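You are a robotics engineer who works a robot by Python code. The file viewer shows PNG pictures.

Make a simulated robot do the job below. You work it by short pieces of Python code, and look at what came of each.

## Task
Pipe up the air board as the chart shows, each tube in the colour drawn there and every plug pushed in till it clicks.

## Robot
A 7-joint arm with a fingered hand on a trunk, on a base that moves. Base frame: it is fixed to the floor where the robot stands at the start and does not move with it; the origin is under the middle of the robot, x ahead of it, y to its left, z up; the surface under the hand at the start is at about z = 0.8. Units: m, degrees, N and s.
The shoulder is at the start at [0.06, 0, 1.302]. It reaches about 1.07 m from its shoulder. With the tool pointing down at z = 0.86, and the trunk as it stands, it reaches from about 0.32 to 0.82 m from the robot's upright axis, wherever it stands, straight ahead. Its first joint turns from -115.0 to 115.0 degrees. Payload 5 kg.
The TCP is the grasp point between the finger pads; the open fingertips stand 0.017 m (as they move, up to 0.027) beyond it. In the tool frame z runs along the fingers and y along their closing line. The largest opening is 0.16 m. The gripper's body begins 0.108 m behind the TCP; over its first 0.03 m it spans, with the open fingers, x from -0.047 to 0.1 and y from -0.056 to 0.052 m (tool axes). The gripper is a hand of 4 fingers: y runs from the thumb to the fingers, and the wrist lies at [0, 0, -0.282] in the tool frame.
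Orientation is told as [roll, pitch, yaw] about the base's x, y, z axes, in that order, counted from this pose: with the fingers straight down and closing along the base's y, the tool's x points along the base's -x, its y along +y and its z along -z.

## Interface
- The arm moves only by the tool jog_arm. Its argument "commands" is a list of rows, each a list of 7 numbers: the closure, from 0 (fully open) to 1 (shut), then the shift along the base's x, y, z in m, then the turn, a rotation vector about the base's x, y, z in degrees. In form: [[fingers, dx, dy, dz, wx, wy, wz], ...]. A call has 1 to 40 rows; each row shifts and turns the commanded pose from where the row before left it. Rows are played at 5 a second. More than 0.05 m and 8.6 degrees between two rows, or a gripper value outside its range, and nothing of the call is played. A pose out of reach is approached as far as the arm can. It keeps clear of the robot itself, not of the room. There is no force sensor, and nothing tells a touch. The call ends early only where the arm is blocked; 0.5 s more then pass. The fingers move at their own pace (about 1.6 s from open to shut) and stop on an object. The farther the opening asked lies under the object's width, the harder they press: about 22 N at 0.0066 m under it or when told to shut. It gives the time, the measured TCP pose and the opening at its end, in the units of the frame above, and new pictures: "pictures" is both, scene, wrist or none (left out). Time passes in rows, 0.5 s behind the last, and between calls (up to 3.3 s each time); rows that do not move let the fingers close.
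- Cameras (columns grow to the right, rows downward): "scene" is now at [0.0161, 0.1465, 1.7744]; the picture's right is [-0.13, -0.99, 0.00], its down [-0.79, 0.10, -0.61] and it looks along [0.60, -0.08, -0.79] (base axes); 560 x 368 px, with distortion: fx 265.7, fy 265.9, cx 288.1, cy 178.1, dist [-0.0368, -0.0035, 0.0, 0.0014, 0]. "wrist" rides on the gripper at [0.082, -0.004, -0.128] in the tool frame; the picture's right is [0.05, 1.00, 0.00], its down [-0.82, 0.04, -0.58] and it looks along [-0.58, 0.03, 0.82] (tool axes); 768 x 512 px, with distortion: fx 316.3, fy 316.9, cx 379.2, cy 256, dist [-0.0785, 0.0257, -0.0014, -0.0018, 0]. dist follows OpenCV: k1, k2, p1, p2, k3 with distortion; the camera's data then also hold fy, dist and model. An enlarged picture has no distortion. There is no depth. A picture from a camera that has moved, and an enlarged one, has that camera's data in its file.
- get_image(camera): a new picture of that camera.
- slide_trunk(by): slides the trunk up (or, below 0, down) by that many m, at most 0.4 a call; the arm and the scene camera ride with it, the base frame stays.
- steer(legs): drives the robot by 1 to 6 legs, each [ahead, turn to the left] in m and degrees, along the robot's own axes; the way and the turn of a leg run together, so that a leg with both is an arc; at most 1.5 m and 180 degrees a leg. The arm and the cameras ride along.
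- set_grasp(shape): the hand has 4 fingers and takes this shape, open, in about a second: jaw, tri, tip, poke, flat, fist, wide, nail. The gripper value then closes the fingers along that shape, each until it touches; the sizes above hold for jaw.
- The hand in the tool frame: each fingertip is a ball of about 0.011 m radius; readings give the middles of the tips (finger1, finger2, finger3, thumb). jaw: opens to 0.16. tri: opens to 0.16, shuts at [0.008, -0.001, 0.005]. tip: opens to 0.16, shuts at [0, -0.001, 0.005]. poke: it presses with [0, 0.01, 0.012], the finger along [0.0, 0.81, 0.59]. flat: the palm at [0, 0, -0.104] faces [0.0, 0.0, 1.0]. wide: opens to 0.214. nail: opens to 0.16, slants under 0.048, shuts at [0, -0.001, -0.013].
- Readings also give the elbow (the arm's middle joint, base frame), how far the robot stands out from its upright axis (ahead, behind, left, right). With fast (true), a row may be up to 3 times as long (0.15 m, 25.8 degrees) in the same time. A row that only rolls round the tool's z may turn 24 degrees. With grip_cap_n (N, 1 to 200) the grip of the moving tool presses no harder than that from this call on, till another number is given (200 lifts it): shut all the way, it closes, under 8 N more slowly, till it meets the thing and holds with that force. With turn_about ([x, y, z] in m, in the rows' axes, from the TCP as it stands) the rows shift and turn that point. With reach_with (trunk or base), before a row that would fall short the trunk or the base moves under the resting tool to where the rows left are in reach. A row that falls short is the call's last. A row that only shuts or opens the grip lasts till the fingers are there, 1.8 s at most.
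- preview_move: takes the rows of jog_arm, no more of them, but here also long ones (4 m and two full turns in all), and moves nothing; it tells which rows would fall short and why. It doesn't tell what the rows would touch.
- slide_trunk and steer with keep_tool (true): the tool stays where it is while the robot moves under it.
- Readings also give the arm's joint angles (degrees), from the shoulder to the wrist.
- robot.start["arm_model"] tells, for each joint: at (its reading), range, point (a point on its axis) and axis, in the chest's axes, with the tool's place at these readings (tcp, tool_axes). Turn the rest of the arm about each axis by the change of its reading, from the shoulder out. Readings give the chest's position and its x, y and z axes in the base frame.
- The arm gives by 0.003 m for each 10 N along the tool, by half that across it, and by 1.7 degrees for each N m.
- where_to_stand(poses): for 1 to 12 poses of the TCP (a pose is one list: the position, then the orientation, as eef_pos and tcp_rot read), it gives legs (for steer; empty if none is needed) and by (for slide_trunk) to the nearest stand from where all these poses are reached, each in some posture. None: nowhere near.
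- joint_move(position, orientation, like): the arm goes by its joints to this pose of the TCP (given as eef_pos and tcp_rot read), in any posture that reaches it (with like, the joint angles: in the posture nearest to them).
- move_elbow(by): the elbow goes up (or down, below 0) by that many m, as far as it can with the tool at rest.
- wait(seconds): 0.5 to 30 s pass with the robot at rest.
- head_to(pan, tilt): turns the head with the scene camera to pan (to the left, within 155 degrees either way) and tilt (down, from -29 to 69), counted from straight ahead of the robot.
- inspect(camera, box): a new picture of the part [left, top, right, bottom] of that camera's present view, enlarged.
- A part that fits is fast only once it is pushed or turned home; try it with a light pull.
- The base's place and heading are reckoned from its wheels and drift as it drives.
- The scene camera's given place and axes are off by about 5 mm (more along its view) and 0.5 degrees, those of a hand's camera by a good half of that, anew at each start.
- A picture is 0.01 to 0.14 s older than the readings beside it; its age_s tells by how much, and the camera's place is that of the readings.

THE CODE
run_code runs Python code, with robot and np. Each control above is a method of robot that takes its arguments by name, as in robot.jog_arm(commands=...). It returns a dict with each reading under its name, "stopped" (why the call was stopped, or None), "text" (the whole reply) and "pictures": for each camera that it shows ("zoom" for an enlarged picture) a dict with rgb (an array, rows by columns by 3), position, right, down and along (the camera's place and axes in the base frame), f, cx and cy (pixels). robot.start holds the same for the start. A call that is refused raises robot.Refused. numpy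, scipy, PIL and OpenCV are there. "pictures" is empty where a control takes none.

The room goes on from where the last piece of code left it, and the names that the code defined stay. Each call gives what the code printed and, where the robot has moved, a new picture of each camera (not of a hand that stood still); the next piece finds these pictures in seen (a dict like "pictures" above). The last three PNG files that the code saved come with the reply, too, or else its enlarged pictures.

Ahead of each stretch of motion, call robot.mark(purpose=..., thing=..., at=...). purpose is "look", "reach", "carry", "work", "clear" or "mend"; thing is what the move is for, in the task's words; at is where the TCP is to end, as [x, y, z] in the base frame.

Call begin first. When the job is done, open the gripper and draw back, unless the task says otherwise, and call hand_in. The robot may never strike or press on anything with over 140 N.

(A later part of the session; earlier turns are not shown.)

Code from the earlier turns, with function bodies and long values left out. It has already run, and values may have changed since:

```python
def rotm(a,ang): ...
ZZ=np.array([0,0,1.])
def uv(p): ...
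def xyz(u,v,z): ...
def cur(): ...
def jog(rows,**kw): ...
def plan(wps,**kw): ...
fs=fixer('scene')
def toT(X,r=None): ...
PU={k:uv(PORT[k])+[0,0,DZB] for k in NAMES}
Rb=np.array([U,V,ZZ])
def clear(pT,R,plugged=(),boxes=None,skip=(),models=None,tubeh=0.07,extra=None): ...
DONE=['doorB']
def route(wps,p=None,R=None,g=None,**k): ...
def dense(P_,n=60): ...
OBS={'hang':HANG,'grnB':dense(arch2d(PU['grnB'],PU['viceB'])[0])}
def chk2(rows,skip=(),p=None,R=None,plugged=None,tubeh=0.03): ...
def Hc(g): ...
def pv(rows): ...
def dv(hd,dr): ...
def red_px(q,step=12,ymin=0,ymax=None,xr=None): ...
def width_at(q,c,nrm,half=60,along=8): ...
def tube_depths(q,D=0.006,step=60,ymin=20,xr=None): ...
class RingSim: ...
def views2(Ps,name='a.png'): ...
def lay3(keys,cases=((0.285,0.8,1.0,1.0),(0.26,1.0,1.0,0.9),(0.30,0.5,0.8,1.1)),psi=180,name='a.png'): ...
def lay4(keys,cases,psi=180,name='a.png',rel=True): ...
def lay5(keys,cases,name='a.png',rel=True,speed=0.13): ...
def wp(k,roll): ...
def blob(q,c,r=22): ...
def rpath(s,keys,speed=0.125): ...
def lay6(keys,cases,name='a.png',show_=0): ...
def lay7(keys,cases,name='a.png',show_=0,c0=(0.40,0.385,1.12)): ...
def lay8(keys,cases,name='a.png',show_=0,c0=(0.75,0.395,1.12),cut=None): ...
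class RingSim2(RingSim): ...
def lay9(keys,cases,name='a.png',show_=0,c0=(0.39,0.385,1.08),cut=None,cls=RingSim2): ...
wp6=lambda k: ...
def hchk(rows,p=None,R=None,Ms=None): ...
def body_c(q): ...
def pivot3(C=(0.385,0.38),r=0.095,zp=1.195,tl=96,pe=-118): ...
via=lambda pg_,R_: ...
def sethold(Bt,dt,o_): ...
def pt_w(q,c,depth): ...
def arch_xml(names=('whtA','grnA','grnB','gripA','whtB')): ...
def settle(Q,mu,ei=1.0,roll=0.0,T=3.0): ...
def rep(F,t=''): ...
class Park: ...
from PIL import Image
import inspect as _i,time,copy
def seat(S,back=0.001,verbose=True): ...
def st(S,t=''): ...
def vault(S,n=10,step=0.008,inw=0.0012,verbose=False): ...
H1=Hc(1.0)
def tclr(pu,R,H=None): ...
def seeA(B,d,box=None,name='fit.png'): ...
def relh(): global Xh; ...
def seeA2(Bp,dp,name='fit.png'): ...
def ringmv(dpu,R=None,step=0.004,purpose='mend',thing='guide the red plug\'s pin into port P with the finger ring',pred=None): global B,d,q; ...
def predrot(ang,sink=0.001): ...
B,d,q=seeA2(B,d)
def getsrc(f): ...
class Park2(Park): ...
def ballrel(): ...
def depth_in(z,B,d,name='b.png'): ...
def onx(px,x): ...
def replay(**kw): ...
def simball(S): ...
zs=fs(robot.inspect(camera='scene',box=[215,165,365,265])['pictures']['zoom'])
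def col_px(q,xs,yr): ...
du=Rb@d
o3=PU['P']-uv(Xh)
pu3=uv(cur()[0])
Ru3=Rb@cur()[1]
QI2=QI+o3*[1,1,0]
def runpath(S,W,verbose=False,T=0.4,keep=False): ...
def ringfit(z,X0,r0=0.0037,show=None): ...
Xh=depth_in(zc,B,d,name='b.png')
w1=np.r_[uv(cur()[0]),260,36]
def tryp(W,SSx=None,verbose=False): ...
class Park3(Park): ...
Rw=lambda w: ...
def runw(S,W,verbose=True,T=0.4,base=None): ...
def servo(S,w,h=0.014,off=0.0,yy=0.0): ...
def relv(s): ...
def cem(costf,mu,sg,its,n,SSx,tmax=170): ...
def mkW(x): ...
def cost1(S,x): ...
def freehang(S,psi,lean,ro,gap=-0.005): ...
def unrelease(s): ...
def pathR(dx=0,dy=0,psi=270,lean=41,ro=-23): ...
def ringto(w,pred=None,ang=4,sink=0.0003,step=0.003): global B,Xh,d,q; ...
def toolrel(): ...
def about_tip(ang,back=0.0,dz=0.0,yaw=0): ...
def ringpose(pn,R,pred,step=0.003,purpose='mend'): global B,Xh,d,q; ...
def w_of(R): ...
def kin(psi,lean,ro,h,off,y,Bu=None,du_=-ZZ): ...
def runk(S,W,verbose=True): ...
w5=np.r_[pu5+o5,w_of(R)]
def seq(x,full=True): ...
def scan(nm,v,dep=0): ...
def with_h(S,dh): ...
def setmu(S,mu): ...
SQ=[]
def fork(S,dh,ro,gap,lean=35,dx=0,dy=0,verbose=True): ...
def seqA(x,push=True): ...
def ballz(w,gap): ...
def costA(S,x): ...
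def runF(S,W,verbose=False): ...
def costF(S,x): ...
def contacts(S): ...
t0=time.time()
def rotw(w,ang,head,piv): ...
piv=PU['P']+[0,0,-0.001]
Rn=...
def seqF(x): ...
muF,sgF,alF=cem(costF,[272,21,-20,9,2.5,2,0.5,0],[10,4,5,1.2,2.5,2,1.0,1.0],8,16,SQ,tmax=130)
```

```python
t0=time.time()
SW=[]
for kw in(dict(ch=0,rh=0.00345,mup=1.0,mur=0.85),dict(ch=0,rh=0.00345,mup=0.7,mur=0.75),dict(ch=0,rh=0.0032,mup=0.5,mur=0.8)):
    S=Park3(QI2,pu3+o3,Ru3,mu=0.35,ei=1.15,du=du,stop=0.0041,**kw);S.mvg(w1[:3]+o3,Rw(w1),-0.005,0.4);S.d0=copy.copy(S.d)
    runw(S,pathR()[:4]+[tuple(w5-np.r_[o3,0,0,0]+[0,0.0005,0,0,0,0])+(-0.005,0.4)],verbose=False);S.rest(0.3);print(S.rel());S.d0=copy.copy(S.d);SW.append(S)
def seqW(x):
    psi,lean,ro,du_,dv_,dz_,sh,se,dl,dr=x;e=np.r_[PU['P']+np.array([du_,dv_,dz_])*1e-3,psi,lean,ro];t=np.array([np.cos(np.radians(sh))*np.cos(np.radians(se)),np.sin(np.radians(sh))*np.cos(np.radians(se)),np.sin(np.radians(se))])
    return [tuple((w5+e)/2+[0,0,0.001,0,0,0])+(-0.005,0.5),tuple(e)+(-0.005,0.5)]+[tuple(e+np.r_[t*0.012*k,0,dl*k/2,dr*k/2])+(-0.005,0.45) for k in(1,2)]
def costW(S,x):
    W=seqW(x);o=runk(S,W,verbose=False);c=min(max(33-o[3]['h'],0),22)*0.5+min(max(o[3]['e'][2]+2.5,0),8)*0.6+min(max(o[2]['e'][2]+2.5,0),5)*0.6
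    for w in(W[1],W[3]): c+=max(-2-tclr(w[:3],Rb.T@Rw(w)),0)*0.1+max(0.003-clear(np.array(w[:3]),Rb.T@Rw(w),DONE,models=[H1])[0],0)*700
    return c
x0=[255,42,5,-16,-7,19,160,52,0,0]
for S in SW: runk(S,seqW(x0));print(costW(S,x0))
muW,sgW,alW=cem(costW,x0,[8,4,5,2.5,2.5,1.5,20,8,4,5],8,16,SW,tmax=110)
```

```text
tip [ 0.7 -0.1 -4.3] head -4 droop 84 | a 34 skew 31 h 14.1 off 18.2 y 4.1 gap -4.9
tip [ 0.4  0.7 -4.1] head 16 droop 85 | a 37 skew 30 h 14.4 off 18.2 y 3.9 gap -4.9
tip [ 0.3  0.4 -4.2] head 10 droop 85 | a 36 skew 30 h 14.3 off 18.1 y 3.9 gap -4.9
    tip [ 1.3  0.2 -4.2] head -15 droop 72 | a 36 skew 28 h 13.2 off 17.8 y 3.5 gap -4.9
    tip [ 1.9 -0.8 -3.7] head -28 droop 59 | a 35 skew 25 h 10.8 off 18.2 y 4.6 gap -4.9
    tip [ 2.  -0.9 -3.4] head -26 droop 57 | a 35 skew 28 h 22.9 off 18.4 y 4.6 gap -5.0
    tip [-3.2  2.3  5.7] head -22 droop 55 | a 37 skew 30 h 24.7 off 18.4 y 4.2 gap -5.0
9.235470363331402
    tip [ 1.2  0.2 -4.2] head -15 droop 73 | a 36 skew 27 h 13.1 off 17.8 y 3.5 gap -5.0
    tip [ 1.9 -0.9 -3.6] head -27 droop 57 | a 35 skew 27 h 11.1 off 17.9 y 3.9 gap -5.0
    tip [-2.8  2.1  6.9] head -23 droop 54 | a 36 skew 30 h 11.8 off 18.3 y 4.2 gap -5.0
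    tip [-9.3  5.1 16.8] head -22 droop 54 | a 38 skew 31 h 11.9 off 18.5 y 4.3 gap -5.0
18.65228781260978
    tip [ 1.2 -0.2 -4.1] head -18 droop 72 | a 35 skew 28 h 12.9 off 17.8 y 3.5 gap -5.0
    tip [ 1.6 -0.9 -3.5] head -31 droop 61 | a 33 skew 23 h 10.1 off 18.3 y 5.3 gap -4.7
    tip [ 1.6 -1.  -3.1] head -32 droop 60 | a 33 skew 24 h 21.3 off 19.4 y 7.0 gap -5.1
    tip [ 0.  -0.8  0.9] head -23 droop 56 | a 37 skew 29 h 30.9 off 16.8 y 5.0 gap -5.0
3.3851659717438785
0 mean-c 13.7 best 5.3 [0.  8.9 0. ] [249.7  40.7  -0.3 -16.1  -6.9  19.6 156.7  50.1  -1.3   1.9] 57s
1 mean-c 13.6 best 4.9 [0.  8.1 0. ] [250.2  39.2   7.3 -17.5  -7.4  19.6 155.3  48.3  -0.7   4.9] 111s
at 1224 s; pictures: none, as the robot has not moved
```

```python
for r in alW[:3]: print(round(r[0],1),r[1].round(1),r[2].round(1))
def about_pin(ang,head,yaw=0,dp=(0,0,0)):
    p,R=cur();piv=B+0.010*d;ax=Rb.T@np.array([np.sin(np.radians(head)),-np.cos(np.radians(head)),0]);M=rotm(ax,np.radians(-ang))@rotm(ZZ,np.radians(yaw));M2=rotm(ax,np.radians(-ang))
    return piv+M@(p-piv)+Rb.T@np.array(dp)*1e-3,M@R,(piv+M2@(B-piv),M2@d)
pn,Rn,pr=about_pin(12,160,-5);print(w_of(Rn),uv(pn),Rb@pr[1]);rows=plan([(pn,Rn,1)],step=0.003,rstep=2.5)
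if pv(rows): ringpose(pn,Rn,pr)
```

```text
4.9 [254.6  41.1   1.8 -18.2  -9.   20.6 173.9  43.9  -5.4  13.5] [0.  8.1 0. ]
4.9 [252.6  37.3   4.6 -17.   -8.8  19.1 159.6  38.9   0.3  -0.2] [0.  8.1 0. ]
5.3 [239.4  39.2   6.3 -17.7  -6.4  18.6 138.   55.3   0.8   6. ] [0.  8.9 0. ]
[264.6055  38.1741 -13.4064] [0.5836 0.1091 0.8848] [ 0.2326 -0.0806 -0.9692]
7 every row is in reach
 rigid 5 5 5 6 6 6 7 ('f2', 'Pblk')
t 1225.3 stop None uvz [0.5838 0.1105 0.883 ] rot [-16.9, -37.1, -67.0] open 0.0 q [-22.2, 87.7, 46.5, 48.7, 148.8, -120.8, -91.8] chest [-0.0769, 0.0006, 1.2846]
sc 67 B [0.5913 0.1218 0.8687] head -18 droop 76 tip-P mm [ 2.3  0.6 -4.8] ring [0.5838 0.1105 0.883 ]
ring score 758 [0.5942 0.1235 0.861 ] tip-hole raw [-0.  -2.6 -4.9] in-plane [ 0.2  0.  -3.3] head -18 droop 76.3
in hand: a 35 skew 27 h 12.6 off 17.2 y 4.9
at 1225 s; pictures: scene, wrist, fit.png
```

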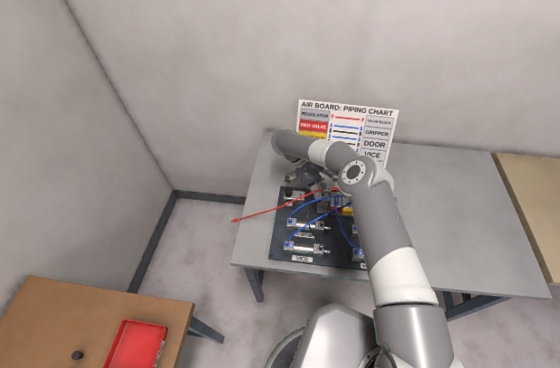

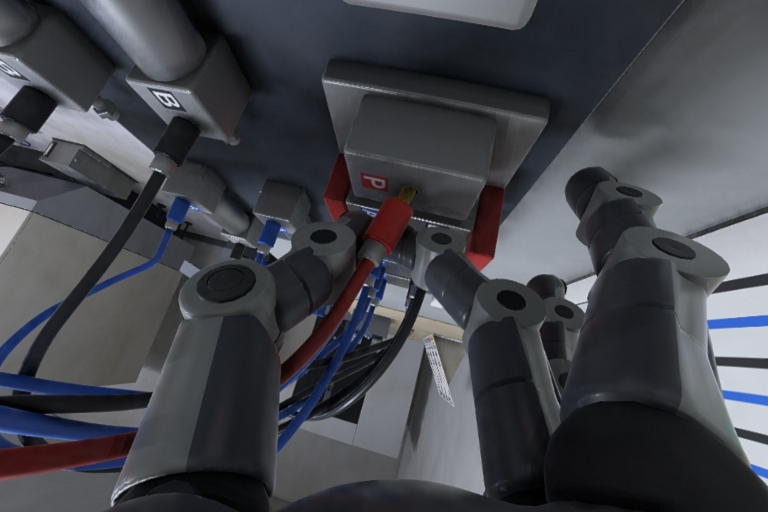

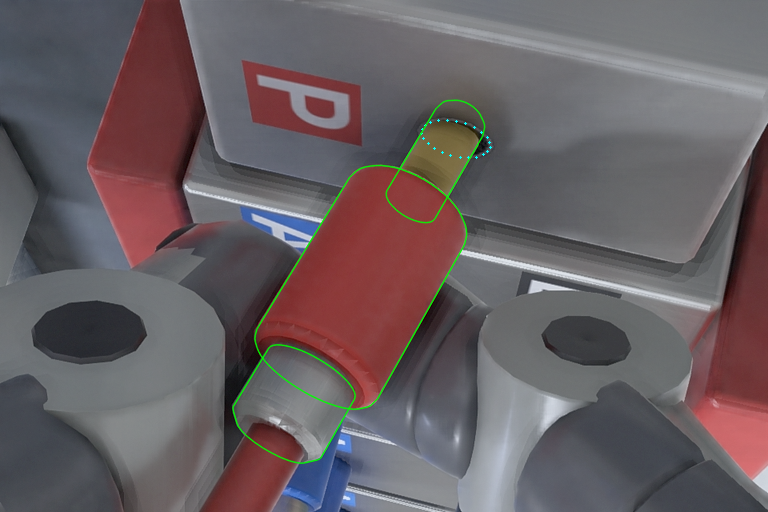

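```python
def about_pt(ang,head,piv,yaw=0,dp=(0,0,0)):
    p,R=cur();ax=Rb.T@np.array([np.sin(np.radians(head)),-np.cos(np.radians(head)),0]);M=rotm(ax,np.radians(-ang))@rotm(ZZ,np.radians(yaw));return piv+M@(p-piv)+Rb.T@np.array(dp)*1e-3,M@R
pn,Rn=about_pt(10,160,B-0.005*d,-4,(0,0,0.5));print(w_of(Rn),uv(pn));rows=plan([(pn,Rn,1)],step=0.003,rstep=2.5)
if pv(rows): ringpose(pn,Rn,about_pin(4,160)[2]);ballrel()
```

```text
[260.3426  40.1605  -3.5725] [0.5815 0.1115 0.8829]
6 every row is in reach
 rigid 5 5 6 6 7 7 ('f2', 'Pblk')
t 1226.9 stop None uvz [0.5813 0.1117 0.8835] rot [-4.8, -39.9, -78.0] open 0.0 q [-21.5, 84.1, 43.9, 57.2, 143.9, -114.0, -82.0] chest [-0.0769, 0.0002, 1.2846]
sc 65 B [0.5905 0.1229 0.8705] head -25 droop 68 tip-P mm [ 3.   0.6 -2.4] ring [0.5813 0.1117 0.8835]
ring score 1053 [0.593  0.1231 0.861 ] tip-hole raw [ 1.9 -2.3 -2.5] in-plane [ 2.  -0.8 -1.7] head -25 droop 67.7
in hand: a 33 skew 25 h 11.0 off 18.3 y 4.4
ball [0.5864 0.1048 0.8795] axial 6.8 radial 19.5 [ -1.7 -19.2   2.7]
ball [0.5703 0.1087 0.882 ] axial 15.3 radial 22.5 [-14.9 -16.7  -2.6]
at 1227 s; pictures: scene, wrist, fit.png
```

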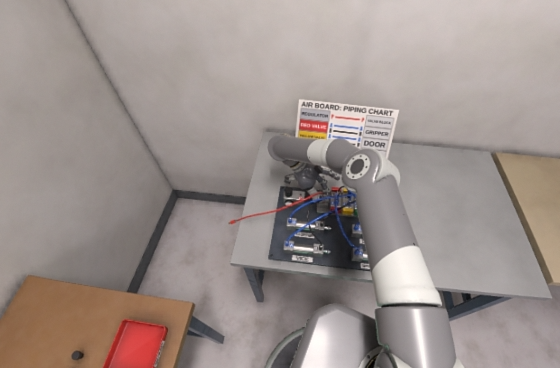

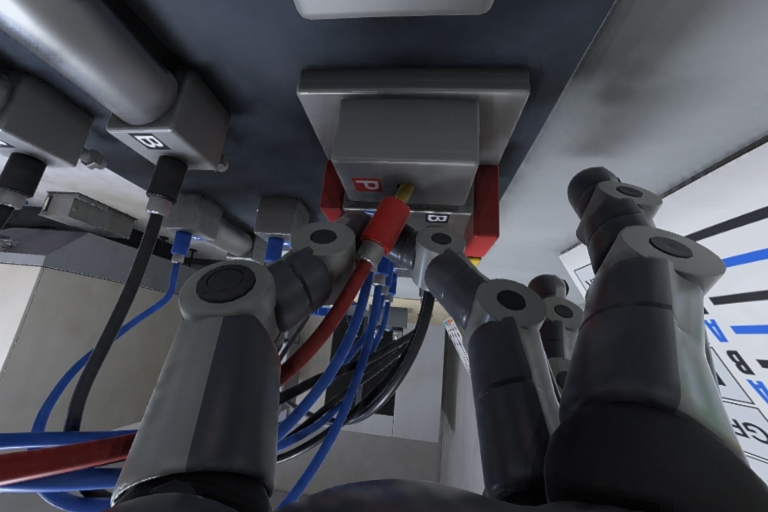

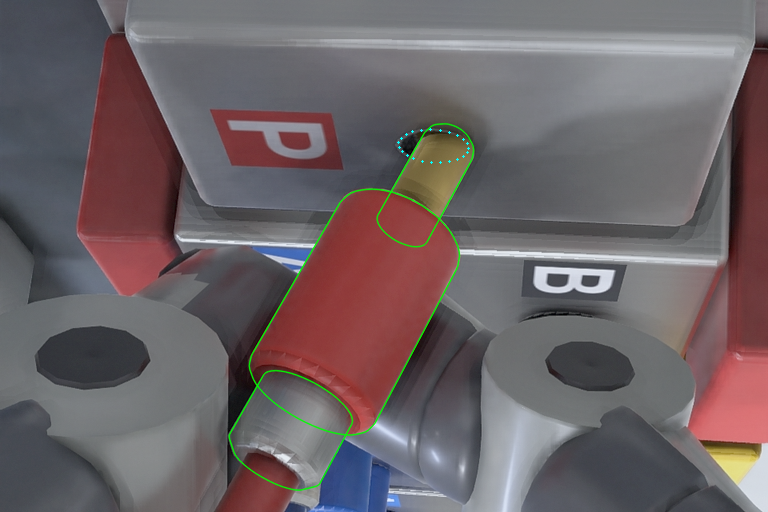

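```python
p,R=cur(); o6=PU['P']-uv(Xh); w6=np.r_[uv(p)+o6,w_of(R)]; print(w6)
SR=[]
for kw in(dict(ch=0.0002,rh=0.0031,fr=0.002,fd=0.002,mup=0.5,mur=0.75,mu=0.3,ei=1.15),dict(ch=0.0002,rh=0.0031,fr=0.002,fd=0.002,mup=0.5,mur=0.95,mu=0.4,ei=1.0)):
    S=Park3(QI2,pu3+o3,Ru3,du=du,stop=0.0041,**kw);S.mvg(w1[:3]+o3,Rw(w1),-0.005,0.4);S.d0=copy.copy(S.d)
    runw(S,pathR()[:4]+[tuple(w5-np.r_[o3,0,0,0])+(-0.005,0.4),tuple(w6-np.r_[o3,0,0,0])+(-0.005,0.8)],verbose=False);S.rest(0.3);print(S.rel(),S.pts()[-1].round(3));S.d0=copy.copy(S.d);SR.append(S)
def flen(S):
    hp=S.d.body('h').xpos;hR=S.d.body('h').xmat.reshape(3,3);P=dense(S.pts(),600);s=np.r_[0,np.cumsum(np.linalg.norm(np.diff(P,axis=0),axis=1))];cs=contacts(S)
    if not cs: return None
    k=min(cs,key=lambda c:c[2]);return k,round(float(s[np.linalg.norm(P-(hp+hR@np.array(k)*1e-3),axis=1).argmin()])*1e3)
def runR(S,W,verbose=True,speed=0.08,base=None):
    S.d=copy.copy(S.d0 if base is None else base);Ps=[]
    for w in W:
        T=max(np.linalg.norm(np.array(w[:3])-S.d.mocap_pos[0])/speed,0.4);S.mvg(np.array(w[:3]),Rw(w),-0.005,T);S.rest(0.15);P=S.pts();Ps.append(P)
        if verbose: print('  ',np.round(w[:6],3).tolist(),S.rel().split('|')[1][:36],flen(S),'B',P[-1].round(3))
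    return Ps
t0=time.time()
W=[(0.58,0.125,0.92,260,38,-5),(0.57,0.22,0.98,260,36,-5),(0.56,0.31,1.04,260,34,-5),(0.56,0.32,1.13,260,34,-5),(0.56,0.22,1.13,260,34,-5),(0.56,0.22,1.05,260,36,-5),(0.56,0.21,0.98,260,36,-5),(0.57,0.17,0.94,260,36,-5),(0.58,0.12,0.925,260,36,-5)]
for S in SR: Ps=runR(S,W);print()
views2([(P,(255,int(25*i),0)) for i,P in enumerate(Ps)]+[(v,(0,0,255)) for k,v in OBS.items() if k in('whtA','grnA','grnB')]);print(time.time()-t0)
```

```text
[  0.5802   0.1089   0.8835 260.9168  39.9991  -3.6806]
tip [ 0.5 -0.1 -3.3] head -15 droop 70 | a 38 skew 24 h 12.3 off 18.7 y 2.7 gap -4.9 [0.484 0.488 0.76 ]
tip [ 0.4 -0.1 -3.4] head -13 droop 70 | a 39 skew 23 h 12.6 off 18.3 y 2.9 gap -5.0 [0.487 0.488 0.758]
   [0.58, 0.125, 0.92, 260.0, 38.0, -5.0]  a 38 skew 29 h 12.6 off 18.4 y 4.0  ((-13, -44, -67), 96) B [0.482 0.482 0.763]
   [0.57, 0.22, 0.98, 260.0, 36.0, -5.0]  a 40 skew 30 h 12.4 off 20.1 y 6.5  ((-13, -46, -64), 95) B [0.475 0.473 0.734]
   [0.56, 0.31, 1.04, 260.0, 34.0, -5.0]  a 89 skew 59 h 31.3 off 48.9 y 1.3  ((7, 30, -42), 1) B [0.434 0.476 0.709]
   [0.56, 0.32, 1.13, 260.0, 34.0, -5.0]  a -58 skew 17 h 38.0 off 301.1 y -2 None B [0.475 0.539 0.49 ]
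   [0.56, 0.22, 1.13, 260.0, 34.0, -5.0]  a 50 skew 0 h 5030.9 off -779.0 y 3 None B [ 0.587  0.483 -3.728]
   [0.56, 0.22, 1.05, 260.0, 36.0, -5.0]  a 83 skew -6 h 8166.6 off -7771.6 y None B [  0.58    0.546 -10.476]
   [0.56, 0.21, 0.98, 260.0, 36.0, -5.0]  a 59 skew -0 h 16477.1 off -6261.2  None B [  0.579   0.52  -16.631]
   [0.57, 0.17, 0.94, 260.0, 36.0, -5.0]  a 72 skew -3 h 18875.7 off -12583.3 None B [  0.578   0.533 -21.947]
   [0.58, 0.12, 0.925, 260.0, 36.0, -5.0]  a 64 skew -1 h 24851.4 off -12239.5 None B [  0.578   0.524 -26.876]

   [0.58, 0.125, 0.92, 260.0, 38.0, -5.0]  a 39 skew 30 h 13.4 off 18.4 y 3.9  ((-13, -45, -66), 97) B [0.483 0.484 0.76 ]
   [0.57, 0.22, 0.98, 260.0, 36.0, -5.0]  a 40 skew 29 h 12.8 off 19.6 y 5.8  ((-13, -46, -64), 96) B [0.48  0.473 0.732]
   [0.56, 0.31, 1.04, 260.0, 34.0, -5.0]  a 45 skew 41 h 14.7 off 28.6 y 14.2 ((-13, -48, -56), 93) B [0.452 0.464 0.732]
   [0.56, 0.32, 1.13, 260.0, 34.0, -5.0]  a 120 skew 56 h 47.7 off 50.7 y -11 ((4, 30, -62), 0) B [0.439 0.463 0.776]
   [0.56, 0.22, 1.13, 260.0, 34.0, -5.0]  a 148 skew 43 h 65.2 off 37.0 y -25 ((7, 28, -83), 0) B [0.447 0.416 0.809]
   [0.56, 0.22, 1.05, 260.0, 36.0, -5.0]  a -24 skew 69 h 254.0 off 146.2 y - None B [0.408 0.482 0.797]
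   [0.56, 0.21, 0.98, 260.0, 36.0, -5.0]  a -26 skew 68 h 231.4 off 96.0 y -2 None B [0.408 0.482 0.796]
   [0.57, 0.17, 0.94, 260.0, 36.0, -5.0]  a -26 skew 68 h 193.4 off 79.5 y -1 None B [0.408 0.482 0.796]
   [0.58, 0.12, 0.925, 260.0, 36.0, -5.0]  a -26 skew 68 h 156.9 off 89.7 y 3. None B [0.408 0.482 0.796]

17.71289610862732
at 1227 s; pictures: a.png
```

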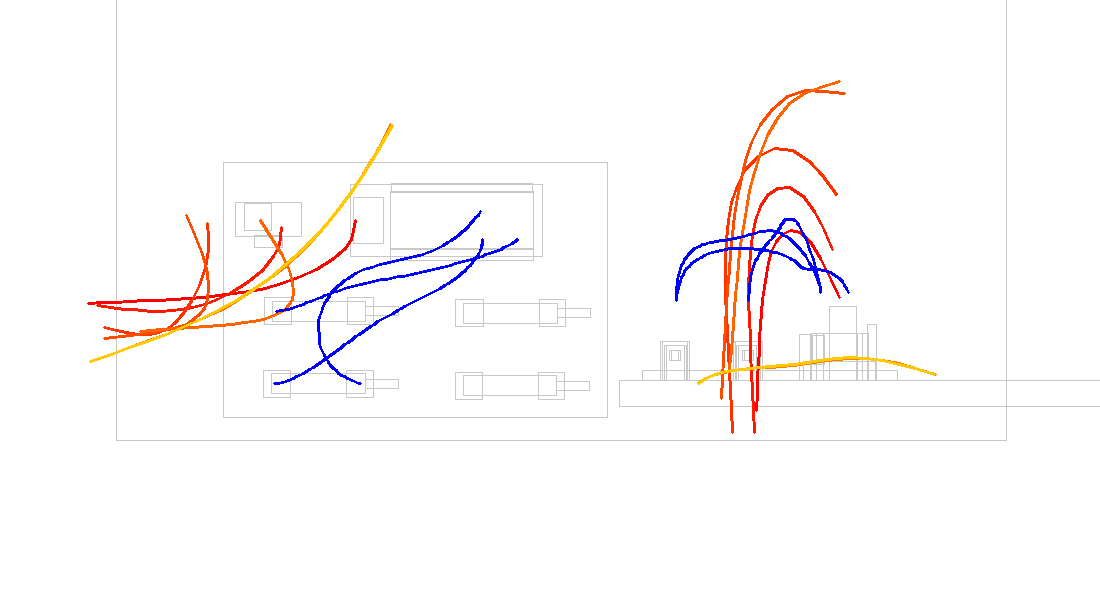

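```python
t0=time.time()
for nm,W in dict(rolled=[(0.58,0.125,0.93,272,38,-20),(0.57,0.22,0.98,280,34,-28),(0.56,0.31,1.04,285,30,-30),(0.56,0.32,1.11,285,30,-30),(0.56,0.22,1.11,285,30,-30),(0.56,0.22,1.05,285,30,-30),(0.56,0.21,0.98,280,34,-25),(0.57,0.17,0.94,275,36,-20),(0.58,0.12,0.925,270,36,-15)],
  direct=[(0.58,0.125,0.93,272,38,-20),(0.58,0.13,0.97,275,36,-24),(0.58,0.13,1.01,275,36,-24),(0.58,0.13,1.04,275,36,-24),(0.55,0.16,0.99,270,36,-15),(0.54,0.17,0.94,260,36,-8)]).items():
    print(nm)
    for S in SR: Ps=runR(S,W);print()
print(time.time()-t0)
```

```text
rolled
   [0.58, 0.125, 0.93, 272.0, 38.0, -20.0]  a 41 skew 31 h 13.0 off 18.9 y 4.3  ((-13, -45, -67), 97) B [0.482 0.472 0.78 ]
   [0.57, 0.22, 0.98, 280.0, 34.0, -28.0]  a 43 skew 32 h 12.9 off 19.2 y 4.4  ((-13, -46, -67), 98) B [0.484 0.463 0.765]
   [0.56, 0.31, 1.04, 285.0, 30.0, -30.0]  a 44 skew 30 h 11.5 off 19.2 y 4.5  ((-13, -46, -68), 99) B [0.46  0.456 0.788]
   [0.56, 0.32, 1.11, 285.0, 30.0, -30.0]  a 39 skew 28 h 9.2 off 20.2 y 7.1 g ((7, 10, -7), 7) B [0.418 0.379 0.849]
   [0.56, 0.22, 1.11, 285.0, 30.0, -30.0]  a -84 skew 47 h 219.3 off 225.4 y 1 None B [0.318 0.429 0.807]
   [0.56, 0.22, 1.05, 285.0, 30.0, -30.0]  a -84 skew 47 h 212.2 off 178.2 y 8 None B [0.318 0.429 0.807]
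   [0.56, 0.21, 0.98, 280.0, 34.0, -25.0]  a -79 skew 53 h 199.9 off 124.4 y 4 None B [0.318 0.429 0.807]
   [0.57, 0.17, 0.94, 275.0, 36.0, -20.0]  a -75 skew 59 h 170.1 off 83.3 y 41 None B [0.318 0.429 0.807]
   [0.58, 0.12, 0.925, 270.0, 36.0, -15.0]  a -71 skew 65 h 139.3 off 66.3 y 43 None B [0.318 0.429 0.807]

   [0.58, 0.125, 0.93, 272.0, 38.0, -20.0]  a 42 skew 31 h 13.6 off 18.9 y 4.2  ((-13, -45, -67), 97) B [0.486 0.472 0.78 ]
   [0.57, 0.22, 0.98, 280.0, 34.0, -28.0]  a 43 skew 32 h 13.5 off 19.2 y 4.3  ((-13, -46, -67), 98) B [0.486 0.464 0.762]
   [0.56, 0.31, 1.04, 285.0, 30.0, -30.0]  a 45 skew 30 h 12.0 off 19.1 y 4.3  ((-13, -47, -68), 100) B [0.475 0.457 0.782]
   [0.56, 0.32, 1.11, 285.0, 30.0, -30.0]  a 40 skew 25 h 9.4 off 19.7 y 6.4 g ((6, 9, -6), 8) B [0.437 0.38  0.841]
   [0.56, 0.22, 1.11, 285.0, 30.0, -30.0]  a 152 skew 25 h 75.8 off 14.9 y 0.6 ((4, 28, -44), 22) B [0.418 0.309 0.818]
   [0.56, 0.22, 1.05, 285.0, 30.0, -30.0]  a 115 skew 47 h 84.4 off 24.5 y -1. ((5, 20, -24), 56) B [0.417 0.31  0.817]
   [0.56, 0.21, 0.98, 280.0, 34.0, -25.0]  a 63 skew 47 h 101.9 off 30.0 y 11. ((-11, -16, -20), 129) B [0.416 0.309 0.818]
   [0.57, 0.17, 0.94, 275.0, 36.0, -20.0]  a 58 skew 43 h 104.7 off 29.5 y 14. ((-12, -20, -23), 139) B [0.416 0.309 0.817]
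   [0.58, 0.12, 0.925, 270.0, 36.0, -15.0]  a 44 skew 37 h 100.9 off 24.5 y 17. ((-12, -27, -33), 149) B [0.417 0.309 0.817]

direct
   [0.58, 0.125, 0.93, 272.0, 38.0, -20.0]  a 41 skew 31 h 13.0 off 18.9 y 4.3  ((-13, -45, -67), 97) B [0.482 0.472 0.78 ]
   [0.58, 0.13, 0.97, 275.0, 36.0, -24.0]  a 43 skew 32 h 12.7 off 19.1 y 4.4  ((-13, -46, -68), 99) B [0.494 0.453 0.804]
   [0.58, 0.13, 1.01, 275.0, 36.0, -24.0]  a 42 skew 31 h 12.5 off 18.9 y 4.3  ((-13, -45, -67), 97) B [0.493 0.403 0.812]
   [0.58, 0.13, 1.04, 275.0, 36.0, -24.0]  a 42 skew 30 h 12.3 off 18.9 y 4.4  ((-13, -46, -67), 97) B [0.488 0.356 0.813]
   [0.55, 0.16, 0.99, 270.0, 36.0, -15.0]  a 39 skew 37 h 15.0 off 20.6 y 6.5  ((7, 11, -7), 11) B [0.475 0.356 0.81 ]
   [0.54, 0.17, 0.94, 260.0, 36.0, -8.0]  a 82 skew 53 h 40.6 off 30.5 y 1.9  ((-11, -20, -25), 64) B [0.47  0.356 0.807]

   [0.58, 0.125, 0.93, 272.0, 38.0, -20.0]  a 42 skew 31 h 13.6 off 18.9 y 4.2  ((-13, -45, -67), 97) B [0.486 0.472 0.78 ]
   [0.58, 0.13, 0.97, 275.0, 36.0, -24.0]  a 44 skew 32 h 13.0 off 19.3 y 4.4  ((-13, -46, -67), 98) B [0.496 0.456 0.801]
   [0.58, 0.13, 1.01, 275.0, 36.0, -24.0]  a 43 skew 31 h 12.7 off 19.0 y 4.3  ((-13, -46, -67), 98) B [0.497 0.411 0.812]
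   [0.58, 0.13, 1.04, 275.0, 36.0, -24.0]  a 43 skew 31 h 12.5 off 19.0 y 4.4  ((-13, -46, -67), 98) B [0.493 0.367 0.813]
   [0.55, 0.16, 0.99, 270.0, 36.0, -15.0]  a 35 skew 32 h 11.9 off 20.1 y 7.2  ((-13, -45, -60), 90) B [0.481 0.367 0.809]
   [0.54, 0.17, 0.94, 260.0, 36.0, -8.0]  a 79 skew 60 h 33.8 off 41.4 y 2.9  ((-12, -31, -37), 69) B [0.475 0.368 0.807]

31.636584758758545
at 1227 s; pictures: none, as the robot has not moved
```

```python
for S in SR:
    runR(S,[(0.58,0.125,0.93,272,38,-20),(0.58,0.13,0.97,275,36,-24),(0.58,0.13,1.02,275,36,-24)],verbose=False);S.dl=copy.copy(S.d);print(S.rel(),S.pts()[-1].round(3))
def seqR(x): return [(x[0]*1e-3,x[1]*1e-3,x[2]*1e-3,*x[3:6]),(x[6]*1e-3,x[7]*1e-3,x[8]*1e-3,*x[9:12]),(0.588,0.11,0.93,272,36,-22)]
def costR(S,x):
    W=seqR(x);runR(S,W,verbose=False,speed=0.13,base=S.dl);r=relv(S);c=min(abs(r['h']-38),30)*0.5+min(max(r['off']-19,0),20)*0.5+min(max(r['sk']-34,0),20)*0.4+min(max(abs(r['a']-40)-10,0),40)*0.2
    for w in W[:2]: c+=max(0-tclr(w[:3],Rb.T@Rw(w)),0)*0.2+max(0.006-clear(np.array(w[:3]),Rb.T@Rw(w),DONE,models=[H1])[0],0)*700
    return c
t0=time.time()
for x in([580,170,980,285,36,-25,580,190,930,290,36,-25],[560,170,980,300,40,-20,560,190,930,300,40,-20],[600,170,980,275,45,-30,600,190,935,275,45,-30],[550,150,980,280,30,-35,545,165,930,280,30,-35]):
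    print(x);runR(SR[0],seqR(x),speed=0.13,base=SR[0].dl);print([tclr(w[:3],Rb.T@Rw(w)) for w in seqR(x)])
print(time.time()-t0)
```

```text
tip [ -6.6  26.4 133.9] head 40 droop 82 | a 42 skew 31 h 12.6 off 18.9 y 4.3 gap -5.0 [0.49  0.39  0.812]
tip [ -6.4  27.  134.1] head 45 droop 81 | a 43 skew 31 h 12.8 off 19.0 y 4.3 gap -5.0 [0.495 0.399 0.812]
[580, 170, 980, 285, 36, -25, 580, 190, 930, 290, 36, -25]
   [0.58, 0.17, 0.98, 285.0, 36.0, -25.0]  a 37 skew 32 h 13.0 off 19.2 y 5.3  ((-13, -44, -65), 93) B [0.484 0.392 0.812]
   [0.58, 0.19, 0.93, 290.0, 36.0, -25.0]  a 38 skew 37 h 14.4 off 20.7 y 6.9  ((7, 11, -7), 11) B [0.477 0.389 0.807]
   [0.588, 0.11, 0.93, 272.0, 36.0, -22.0]  a 73 skew 57 h 30.5 off 41.2 y 5.7  ((-13, -37, -43), 76) B [0.476 0.389 0.807]
[42, 42, 21]
[560, 170, 980, 300, 40, -20, 560, 190, 930, 300, 40, -20]
   [0.56, 0.17, 0.98, 300.0, 40.0, -20.0]  a 39 skew 32 h 13.2 off 18.8 y 4.4  ((-13, -44, -65), 94) B [0.48  0.389 0.81 ]
   [0.56, 0.19, 0.93, 300.0, 40.0, -20.0]  a 36 skew 32 h 12.6 off 19.1 y 5.3  ((-13, -44, -62), 91) B [0.476 0.389 0.807]
   [0.588, 0.11, 0.93, 272.0, 36.0, -22.0]  a 57 skew 53 h 25.1 off 35.8 y 10.1 ((-13, -48, -50), 90) B [0.476 0.388 0.807]
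[25, 14, 21]
[600, 170, 980, 275, 45, -30, 600, 190, 935, 275, 45, -30]
   [0.6, 0.17, 0.98, 275.0, 45.0, -30.0]  a 37 skew 35 h 13.5 off 20.3 y 6.7  ((-13, -44, -63), 92) B [0.487 0.395 0.813]
   [0.6, 0.19, 0.935, 275.0, 45.0, -30.0]  a 38 skew 39 h 17.9 off 22.1 y 8.8  ((-13, -44, -59), 92) B [0.481 0.395 0.812]
   [0.588, 0.11, 0.93, 272.0, 36.0, -22.0]  a 71 skew 57 h 36.9 off 43.0 y 6.9  ((-13, -44, -47), 92) B [0.478 0.389 0.808]
[61, 69, 21]
[550, 150, 980, 280, 30, -35, 545, 165, 930, 280, 30, -35]
   [0.55, 0.15, 0.98, 280.0, 30.0, -35.0]  a 40 skew 34 h 13.0 off 19.3 y 5.0  ((-13, -45, -65), 94) B [0.488 0.393 0.813]
   [0.545, 0.165, 0.93, 280.0, 30.0, -35.0]  a 36 skew 34 h 12.3 off 19.2 y 5.1  ((-13, -44, -64), 91) B [0.485 0.395 0.813]
   [0.588, 0.11, 0.93, 272.0, 36.0, -22.0]  a 42 skew 40 h 16.9 off 22.3 y 7.6  ((-13, -48, -51), 89) B [0.48  0.386 0.807]
[17, 11, 21]
9.424322128295898
at 1227 s; pictures: none, as the robot has not moved
```

```python
def info(S):
    P=S.pts();dn=(P[0]-P[1])/0.03;return 'dist %.0f droop %.0f head %.0f tip %s'%(np.linalg.norm(P[0]-S.d.mocap_pos[0])*1e3,np.degrees(np.arcsin(-dn[2])),np.degrees(np.arctan2(dn[1],dn[0])),((S.tip()-PU['P'])*1e3).round())
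def runR(S,W,verbose=True,speed=0.08,base=None):
    S.d=copy.copy(S.d0 if base is None else base);Ps=[]
    for w in W:
        T=max(np.linalg.norm(np.array(w[:3])-S.d.mocap_pos[0])/speed,0.4);S.mvg(np.array(w[:3]),Rw(w),-0.005,T);S.rest(0.15);P=S.pts();Ps.append(P)
        if verbose: print('  ',np.round(w[:6],3).tolist(),info(S),list(contacts(S).items())[:3],'B',P[-1].round(3))
    return Ps
t0=time.time();print(OBS['whtA'][::max(1,len(OBS['whtA'])//16)].round(3).tolist())
for W in([(0.565,0.125,0.98,268,38,-15),(0.565,0.115,0.94,258,40,-8),(0.575,0.115,0.905,252,40,0),(0.56,0.12,0.895,252,40,0),(0.545,0.121,0.90,252,40,0)],
         [(0.58,0.115,0.98,272,38,-22),(0.59,0.11,0.93,270,38,-20),(0.58,0.11,0.905,262,38,-10),(0.56,0.12,0.895,256,40,0),(0.545,0.125,0.895,252,40,0)]):
    for S in SR: Ps=runR(S,W,base=S.dl);print()
views2([(P,(255,int(50*i),0)) for i,P in enumerate(Ps)]+[(v,(0,0,255)) for k,v in OBS.items() if k in('whtA','grnA','grnB')]);print(time.time()-t0)
```

```text
[[0.567, -0.074, 0.914], [0.563, -0.069, 0.936], [0.557, -0.059, 0.957], [0.551, -0.045, 0.974], [0.545, -0.028, 0.989], [0.539, -0.008, 1.0], [0.533, 0.013, 1.007], [0.527, 0.035, 1.009], [0.522, 0.058, 1.009], [0.518, 0.08, 1.005], [0.514, 0.103, 0.999], [0.51, 0.124, 0.992], [0.504, 0.146, 0.985], [0.497, 0.167, 0.977], [0.49, 0.186, 0.967], [0.483, 0.205, 0.955], [0.477, 0.221, 0.939], [0.474, 0.233, 0.92]]
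   [0.565, 0.125, 0.98, 268.0, 38.0, -15.0] dist 21 droop 74 head -11 tip [-16.  18.  93.] [((7, 9, -4), 0.08), ((7, 8, -4), 0.05), ((-13, -44, -63), 0.21)] B [0.482 0.389 0.81 ]
   [0.565, 0.115, 0.94, 258.0, 40.0, -8.0] dist 43 droop 39 head 3 tip [19. 19. 75.] [((7, 25, -27), 0.08), ((-12, -36, -43), 0.19)] B [0.475 0.389 0.807]
   [0.575, 0.115, 0.905, 252.0, 40.0, 0.0] dist 41 droop 54 head -30 tip [18. -9.  4.] [] B [0.475 0.391 0.807]
   [0.56, 0.12, 0.895, 252.0, 40.0, 0.0] dist 48 droop 40 head -30 tip [ 19. -10.   2.] [((8, 15, -9), 0.15), ((-13, -42, -60), 0.09)] B [0.475 0.392 0.808]
   [0.545, 0.121, 0.9, 252.0, 40.0, 0.0] dist 57 droop 51 head -29 tip [10. -5.  2.] [((8, 21, -17), 0.05), ((-13, -39, -71), 0.11)] B [0.474 0.392 0.807]

   [0.565, 0.125, 0.98, 268.0, 38.0, -15.0] dist 20 droop 75 head -10 tip [-16.  18.  94.] [((7, 9, -5), 0.12), ((-13, -44, -63), 0.21)] B [0.487 0.397 0.809]
   [0.565, 0.115, 0.94, 258.0, 40.0, -8.0] dist 36 droop 47 head -3 tip [12. 13. 68.] [((7, 22, -20), 0.08), ((-12, -36, -44), 0.18)] B [0.481 0.397 0.807]
   [0.575, 0.115, 0.905, 252.0, 40.0, 0.0] dist 26 droop 49 head -25 tip [12.  1. 24.] [((-13, -43, -55), 0.06)] B [0.481 0.398 0.807]
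   [0.56, 0.12, 0.895, 252.0, 40.0, 0.0] dist 37 droop 55 head -32 tip [ 3. -2. -1.] [((-13, -41, -64), 0.02)] B [0.481 0.398 0.807]
   [0.545, 0.121, 0.9, 252.0, 40.0, 0.0] dist 51 droop 55 head -28 tip [ 1. -2. -0.] [((-13, -40, -70), 0.11)] B [0.481 0.399 0.807]

   [0.58, 0.115, 0.98, 272.0, 38.0, -22.0] dist 20 droop 81 head -4 tip [-5.  9. 93.] [((7, 8, -4), 0.21), ((-13, -44, -65), 0.2)] B [0.486 0.389 0.812]
   [0.59, 0.11, 0.93, 270.0, 38.0, -20.0] dist 26 droop 69 head 8 tip [17.  9. 45.] [((7, 14, -10), 0.25), ((-11, -33, -43), 0.23), ((-13, -48, -51), 0.07)] B [0.479 0.386 0.807]
   [0.58, 0.11, 0.905, 262.0, 38.0, -10.0] dist 30 droop 55 head -6 tip [19.  6. 24.] [((7, 16, -12), 0.05), ((-13, -44, -54), 0.06)] B [0.477 0.388 0.807]
   [0.56, 0.12, 0.895, 256.0, 40.0, 0.0] dist 50 droop 51 head -27 tip [19. -1.  2.] [((8, 21, -16), 0.01), ((-13, -39, -71), 0.03)] B [0.475 0.39  0.807]
   [0.545, 0.125, 0.895, 252.0, 40.0, 0.0] dist 63 droop 47 head -30 tip [19. -0.  2.] [((8, 25, -25), 0.05), ((-13, -37, -74), 0.04)] B [0.474 0.391 0.807]

   [0.58, 0.115, 0.98, 272.0, 38.0, -22.0] dist 20 droop 81 head -1 tip [-5.  9. 93.] [((7, 9, -5), 0.17), ((-13, -45, -64), 0.2)] B [0.491 0.397 0.811]
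   [0.59, 0.11, 0.93, 270.0, 38.0, -20.0] dist 23 droop 75 head -3 tip [12.  6. 44.] [((7, 12, -8), 0.11), ((-13, -45, -58), 0.17)] B [0.485 0.395 0.807]
   [0.58, 0.11, 0.905, 262.0, 38.0, -10.0] dist 27 droop 57 head -8 tip [15.  4. 24.] [((7, 14, -10), 0.05), ((-9, -32, -44), 0.05), ((-13, -44, -54), 0.02)] B [0.483 0.397 0.807]
   [0.56, 0.12, 0.895, 256.0, 40.0, 0.0] dist 42 droop 51 head -28 tip [11.  0.  2.] [((8, 16, -11), 0.06), ((-13, -40, -68), 0.05)] B [0.482 0.398 0.807]
   [0.545, 0.125, 0.895, 252.0, 40.0, 0.0] dist 55 droop 50 head -31 tip [11.  1.  2.] [((8, 23, -21), 0.03), ((-13, -38, -73), 0.03)] B [0.482 0.398 0.807]

12.96996259689331
at 1227 s; pictures: a.png
```

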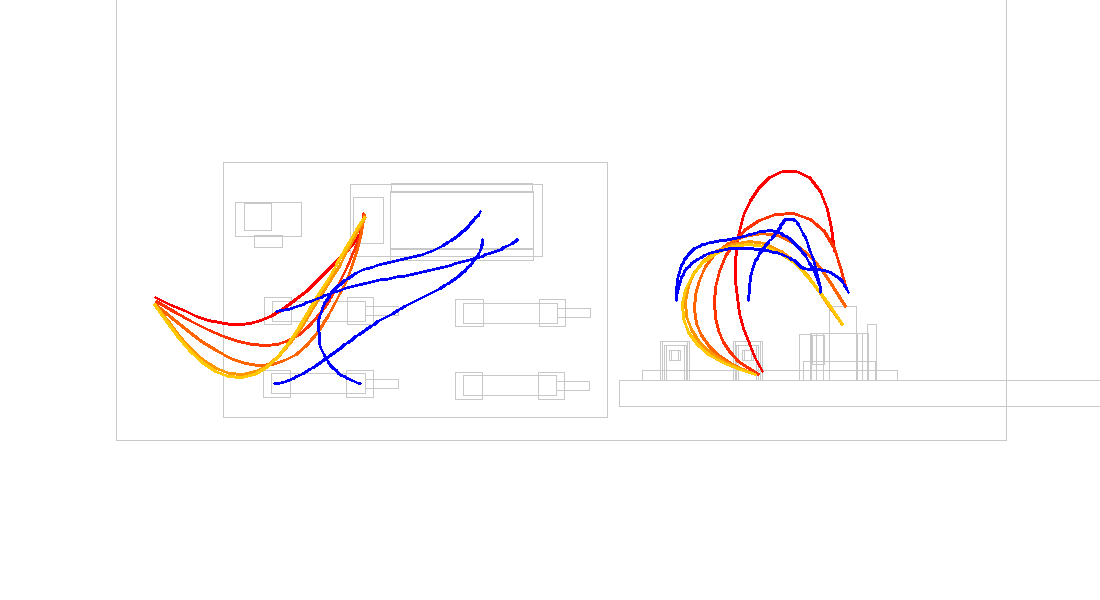

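```python
def liftto(ws_,name='b.png',what='lift the red tube so its far plug comes back onto the table'):
    global B,d,q,zs
    Bt=toT(B);dt=cur()[1].T@d;rows=route([(xyz(*w[:3]),Rb.T@Rw(w),1) for w in ws_],step=0.010,rstep=3.5)
    if not pv(rows): return
    chk2(rows);robot.mark(purpose='mend',thing=what,at=list(map(float,xyz(*ws_[-1][:3]))));jog(rows,grip_cap_n=22)
    p,R=cur();B,d,q=seeA2(p+R@Bt,R@dt);toolrel()
    zs=fs(robot.inspect(camera='scene',box=[215,165,365,265])['pictures']['zoom']);Image.fromarray(zs['rgb']).resize((1120,746)).save(name)
liftto([(0.581,0.116,0.905,265,39,-10),(0.58,0.125,0.93,272,38,-20)])
```

```text
7 every row is in reach
 rigid 12 21 29 36 38 36 35 ('f2', 'Pblk')
t 1228.8 stop None uvz [0.5797 0.1265 0.9314] rot [-24.7, -35.3, -55.3] open 0.0 q [-23.5, 84.4, 47.4, 49.3, 154.7, -128.4, -96.5] chest [-0.0769, 0.0005, 1.2846]
sc 79 B [0.5882 0.142  0.9179] head -9 droop 77 tip-P mm [-0.7 21.2 44.4] ring [0.5797 0.1265 0.9314]
in hand: a 35 skew 33 h 12.6 off 20.2 y 7.2
at 1232 s; pictures: scene, wrist, fit.png, b.png
```

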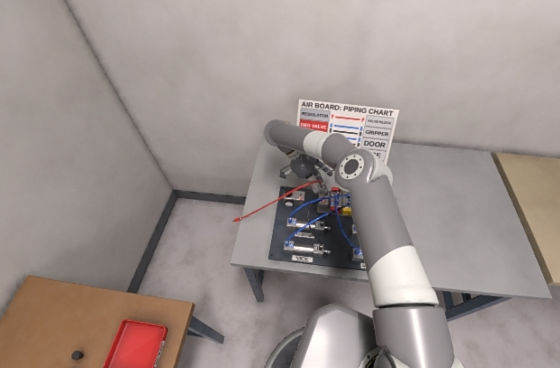

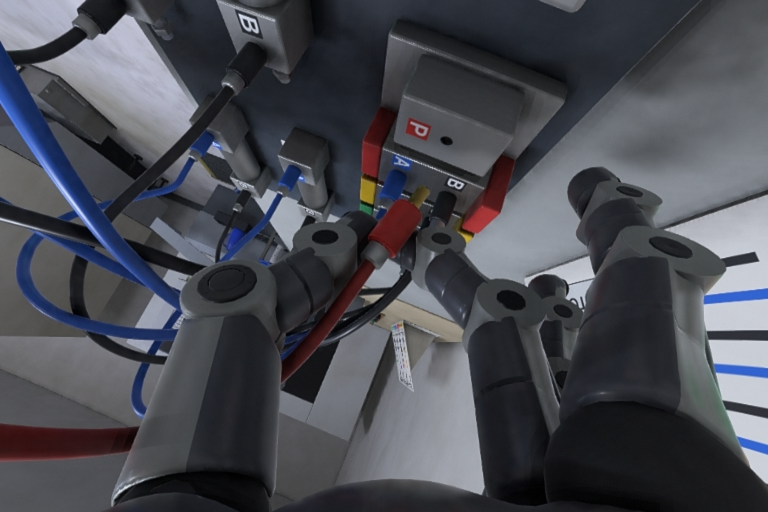

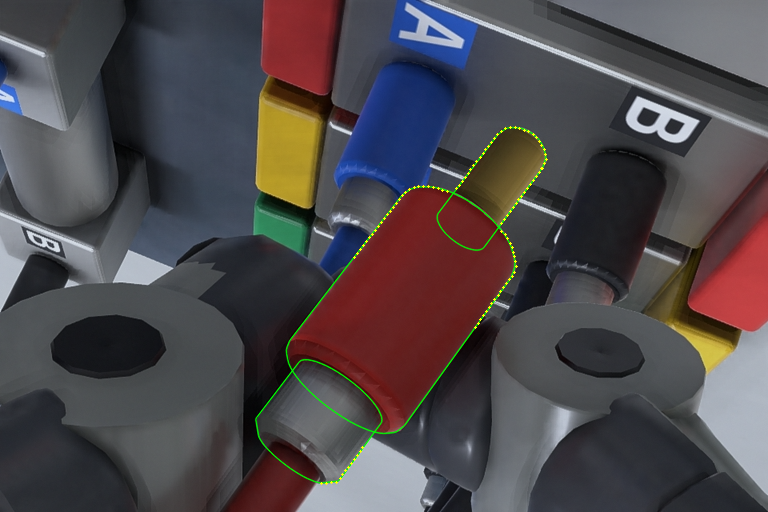

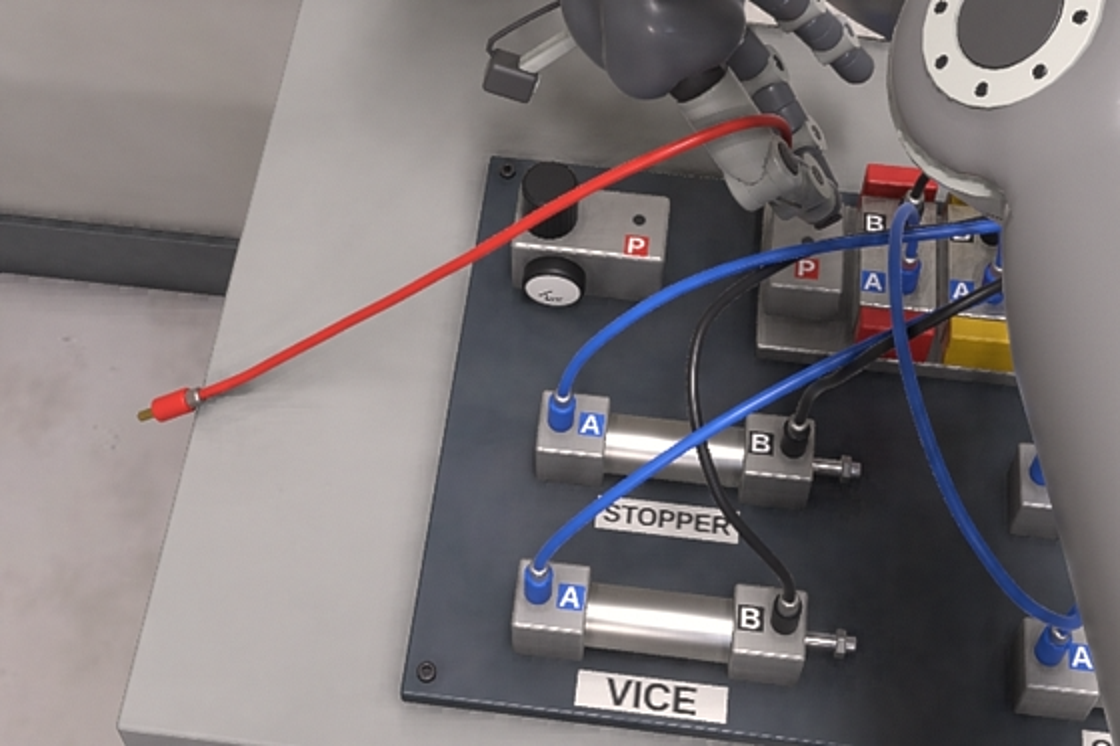

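```python
liftto([(0.58,0.128,0.957,279,37,-24)])
```

```text
4 every row is in reach
 rigid 36 39 43 45 ('f1', 'Pblk')
t 1235.0 stop None uvz [0.5797 0.1273 0.9566] rot [-29.3, -33.6, -46.0] open 0.0 q [-23.0, 82.1, 48.5, 52.0, 155.4, -131.6, -101.2] chest [-0.0768, 0.0003, 1.2846]
sc 77 B [0.586  0.1442 0.9428] head -0 droop 80 tip-P mm [-3.7 23.9 69.2] ring [0.5797 0.1273 0.9566]
in hand: a 35 skew 34 h 12.8 off 20.6 y 7.5
at 1238 s; pictures: scene, wrist, fit.png, b.png
```

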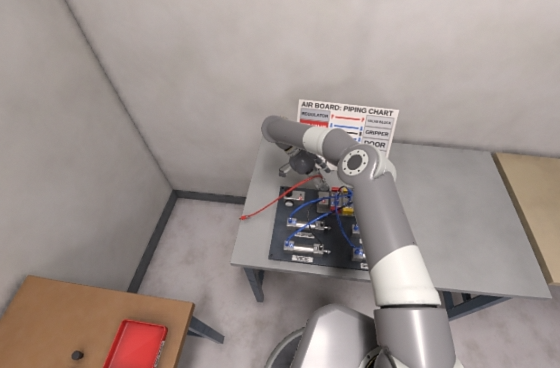

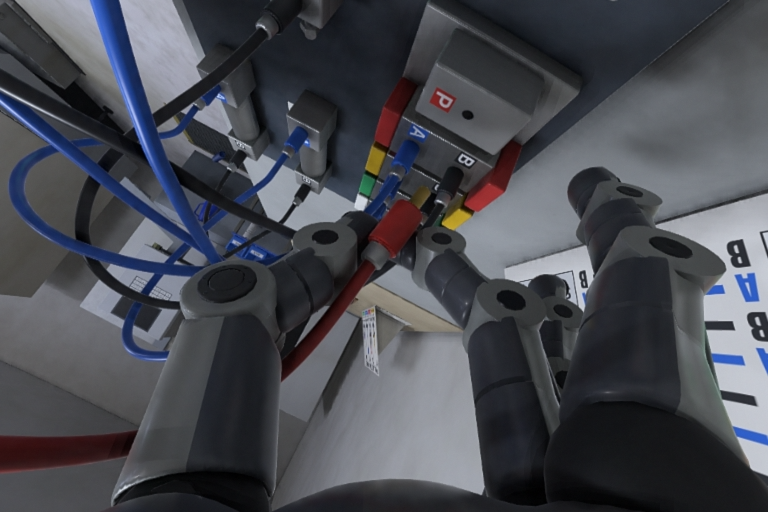

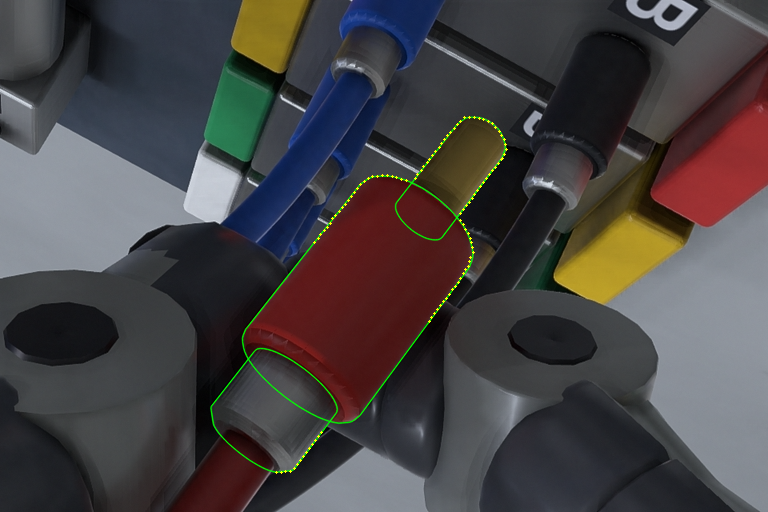

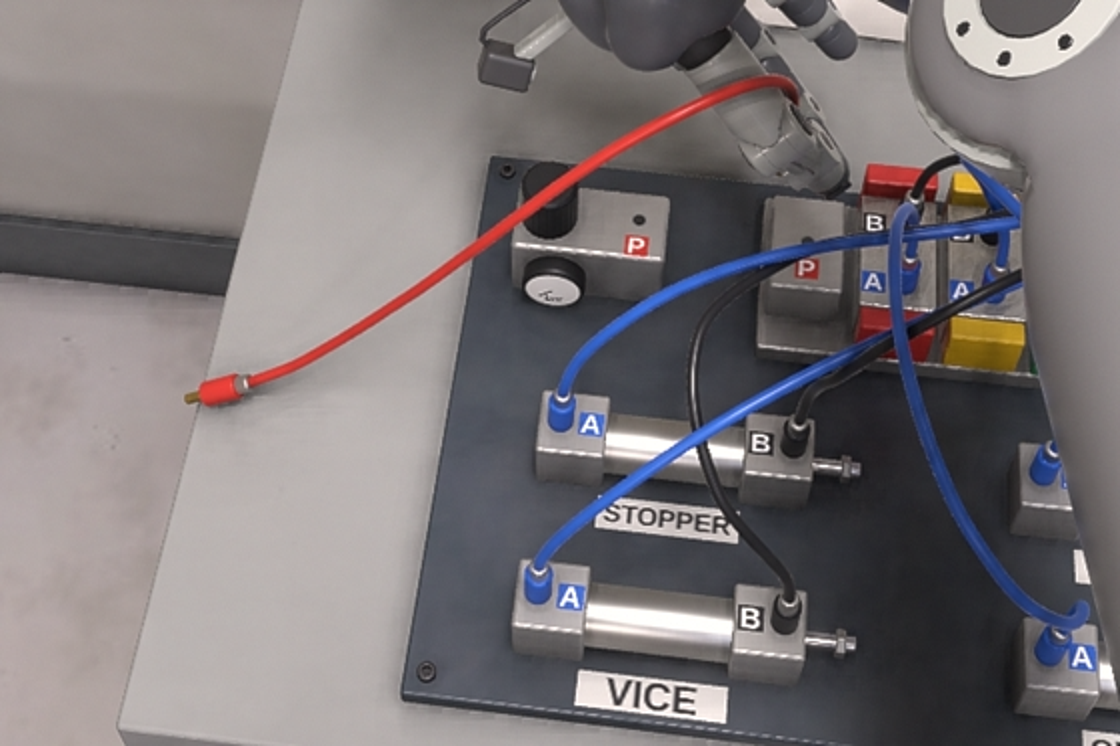

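```python
t0=time.time()
def settable(S,mu):
    ids=[S.m.body(n).id for n in('h','th','fi')]
    for g in range(S.m.ngeom):
        if S.m.geom_bodyid[g] not in ids and S.m.geom_priority[g]==0: S.m.geom_friction[g,0]=mu
S=SR[0]
for mu in(0.2,0.28):
  settable(S,mu)
  for top in([(0.58,0.13,1.01,279,36,-24)],[(0.575,0.13,1.045,282,36,-26)],[(0.55,0.125,1.03,282,36,-26)]):
    runR(S,[(0.58,0.125,0.93,272,38,-20),(0.58,0.13,0.96,279,36,-24)]+top,verbose=False);D_=copy.copy(S.d);print(mu,top,S.pts()[-1].round(3))
    runR(S,[(0.575,0.115,0.98,274,38,-22),(0.585,0.11,0.93,270,38,-18),(0.578,0.11,0.905,262,38,-10),(0.56,0.12,0.895,256,40,0),(0.545,0.125,0.898,252,40,0)],base=D_,verbose=False);print('    ',info(S),list(contacts(S).items())[:3],S.pts()[-1].round(3))
settable(S,0.3);print(time.time()-t0)
```

```text
0.2 [(0.58, 0.13, 1.01, 279, 36, -24)] [0.49  0.399 0.812]
     dist 54 droop 52 head -29 tip [8. 1. 2.] [((7, 21, -18), 0.03), ((-13, -39, -71), 0.07)] [0.472 0.408 0.807]
0.2 [(0.575, 0.13, 1.045, 282, 36, -26)] [0.477 0.334 0.813]
     dist 74 droop 47 head -31 tip [30. -1.  2.] [((7, 27, -32), 0.07)] [0.463 0.334 0.807]
0.2 [(0.55, 0.125, 1.03, 282, 36, -26)] [0.474 0.364 0.813]
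     dist 73 droop 47 head -28 tip [30.  0.  2.] [((8, 27, -31), 0.02), ((-13, -38, -75), 0.03)] [0.455 0.368 0.807]
0.28 [(0.58, 0.13, 1.01, 279, 36, -24)] [0.489 0.4   0.812]
     dist 57 droop 51 head -30 tip [11.  0.  2.] [((7, 22, -20), 0.03), ((-13, -39, -71), 0.06)] [0.476 0.401 0.807]
0.28 [(0.575, 0.13, 1.045, 282, 36, -26)] [0.477 0.333 0.813]
     dist 73 droop 47 head -31 tip [29. -1.  2.] [((7, 27, -32), 0.09)] [0.461 0.332 0.807]
0.28 [(0.55, 0.125, 1.03, 282, 36, -26)] [0.474 0.364 0.813]
     dist 88 droop 48 head -24 tip [42.  2. -5.] [] [0.458 0.363 0.807]
40.152095317840576
at 1238 s; pictures: none, as the robot has not moved
```

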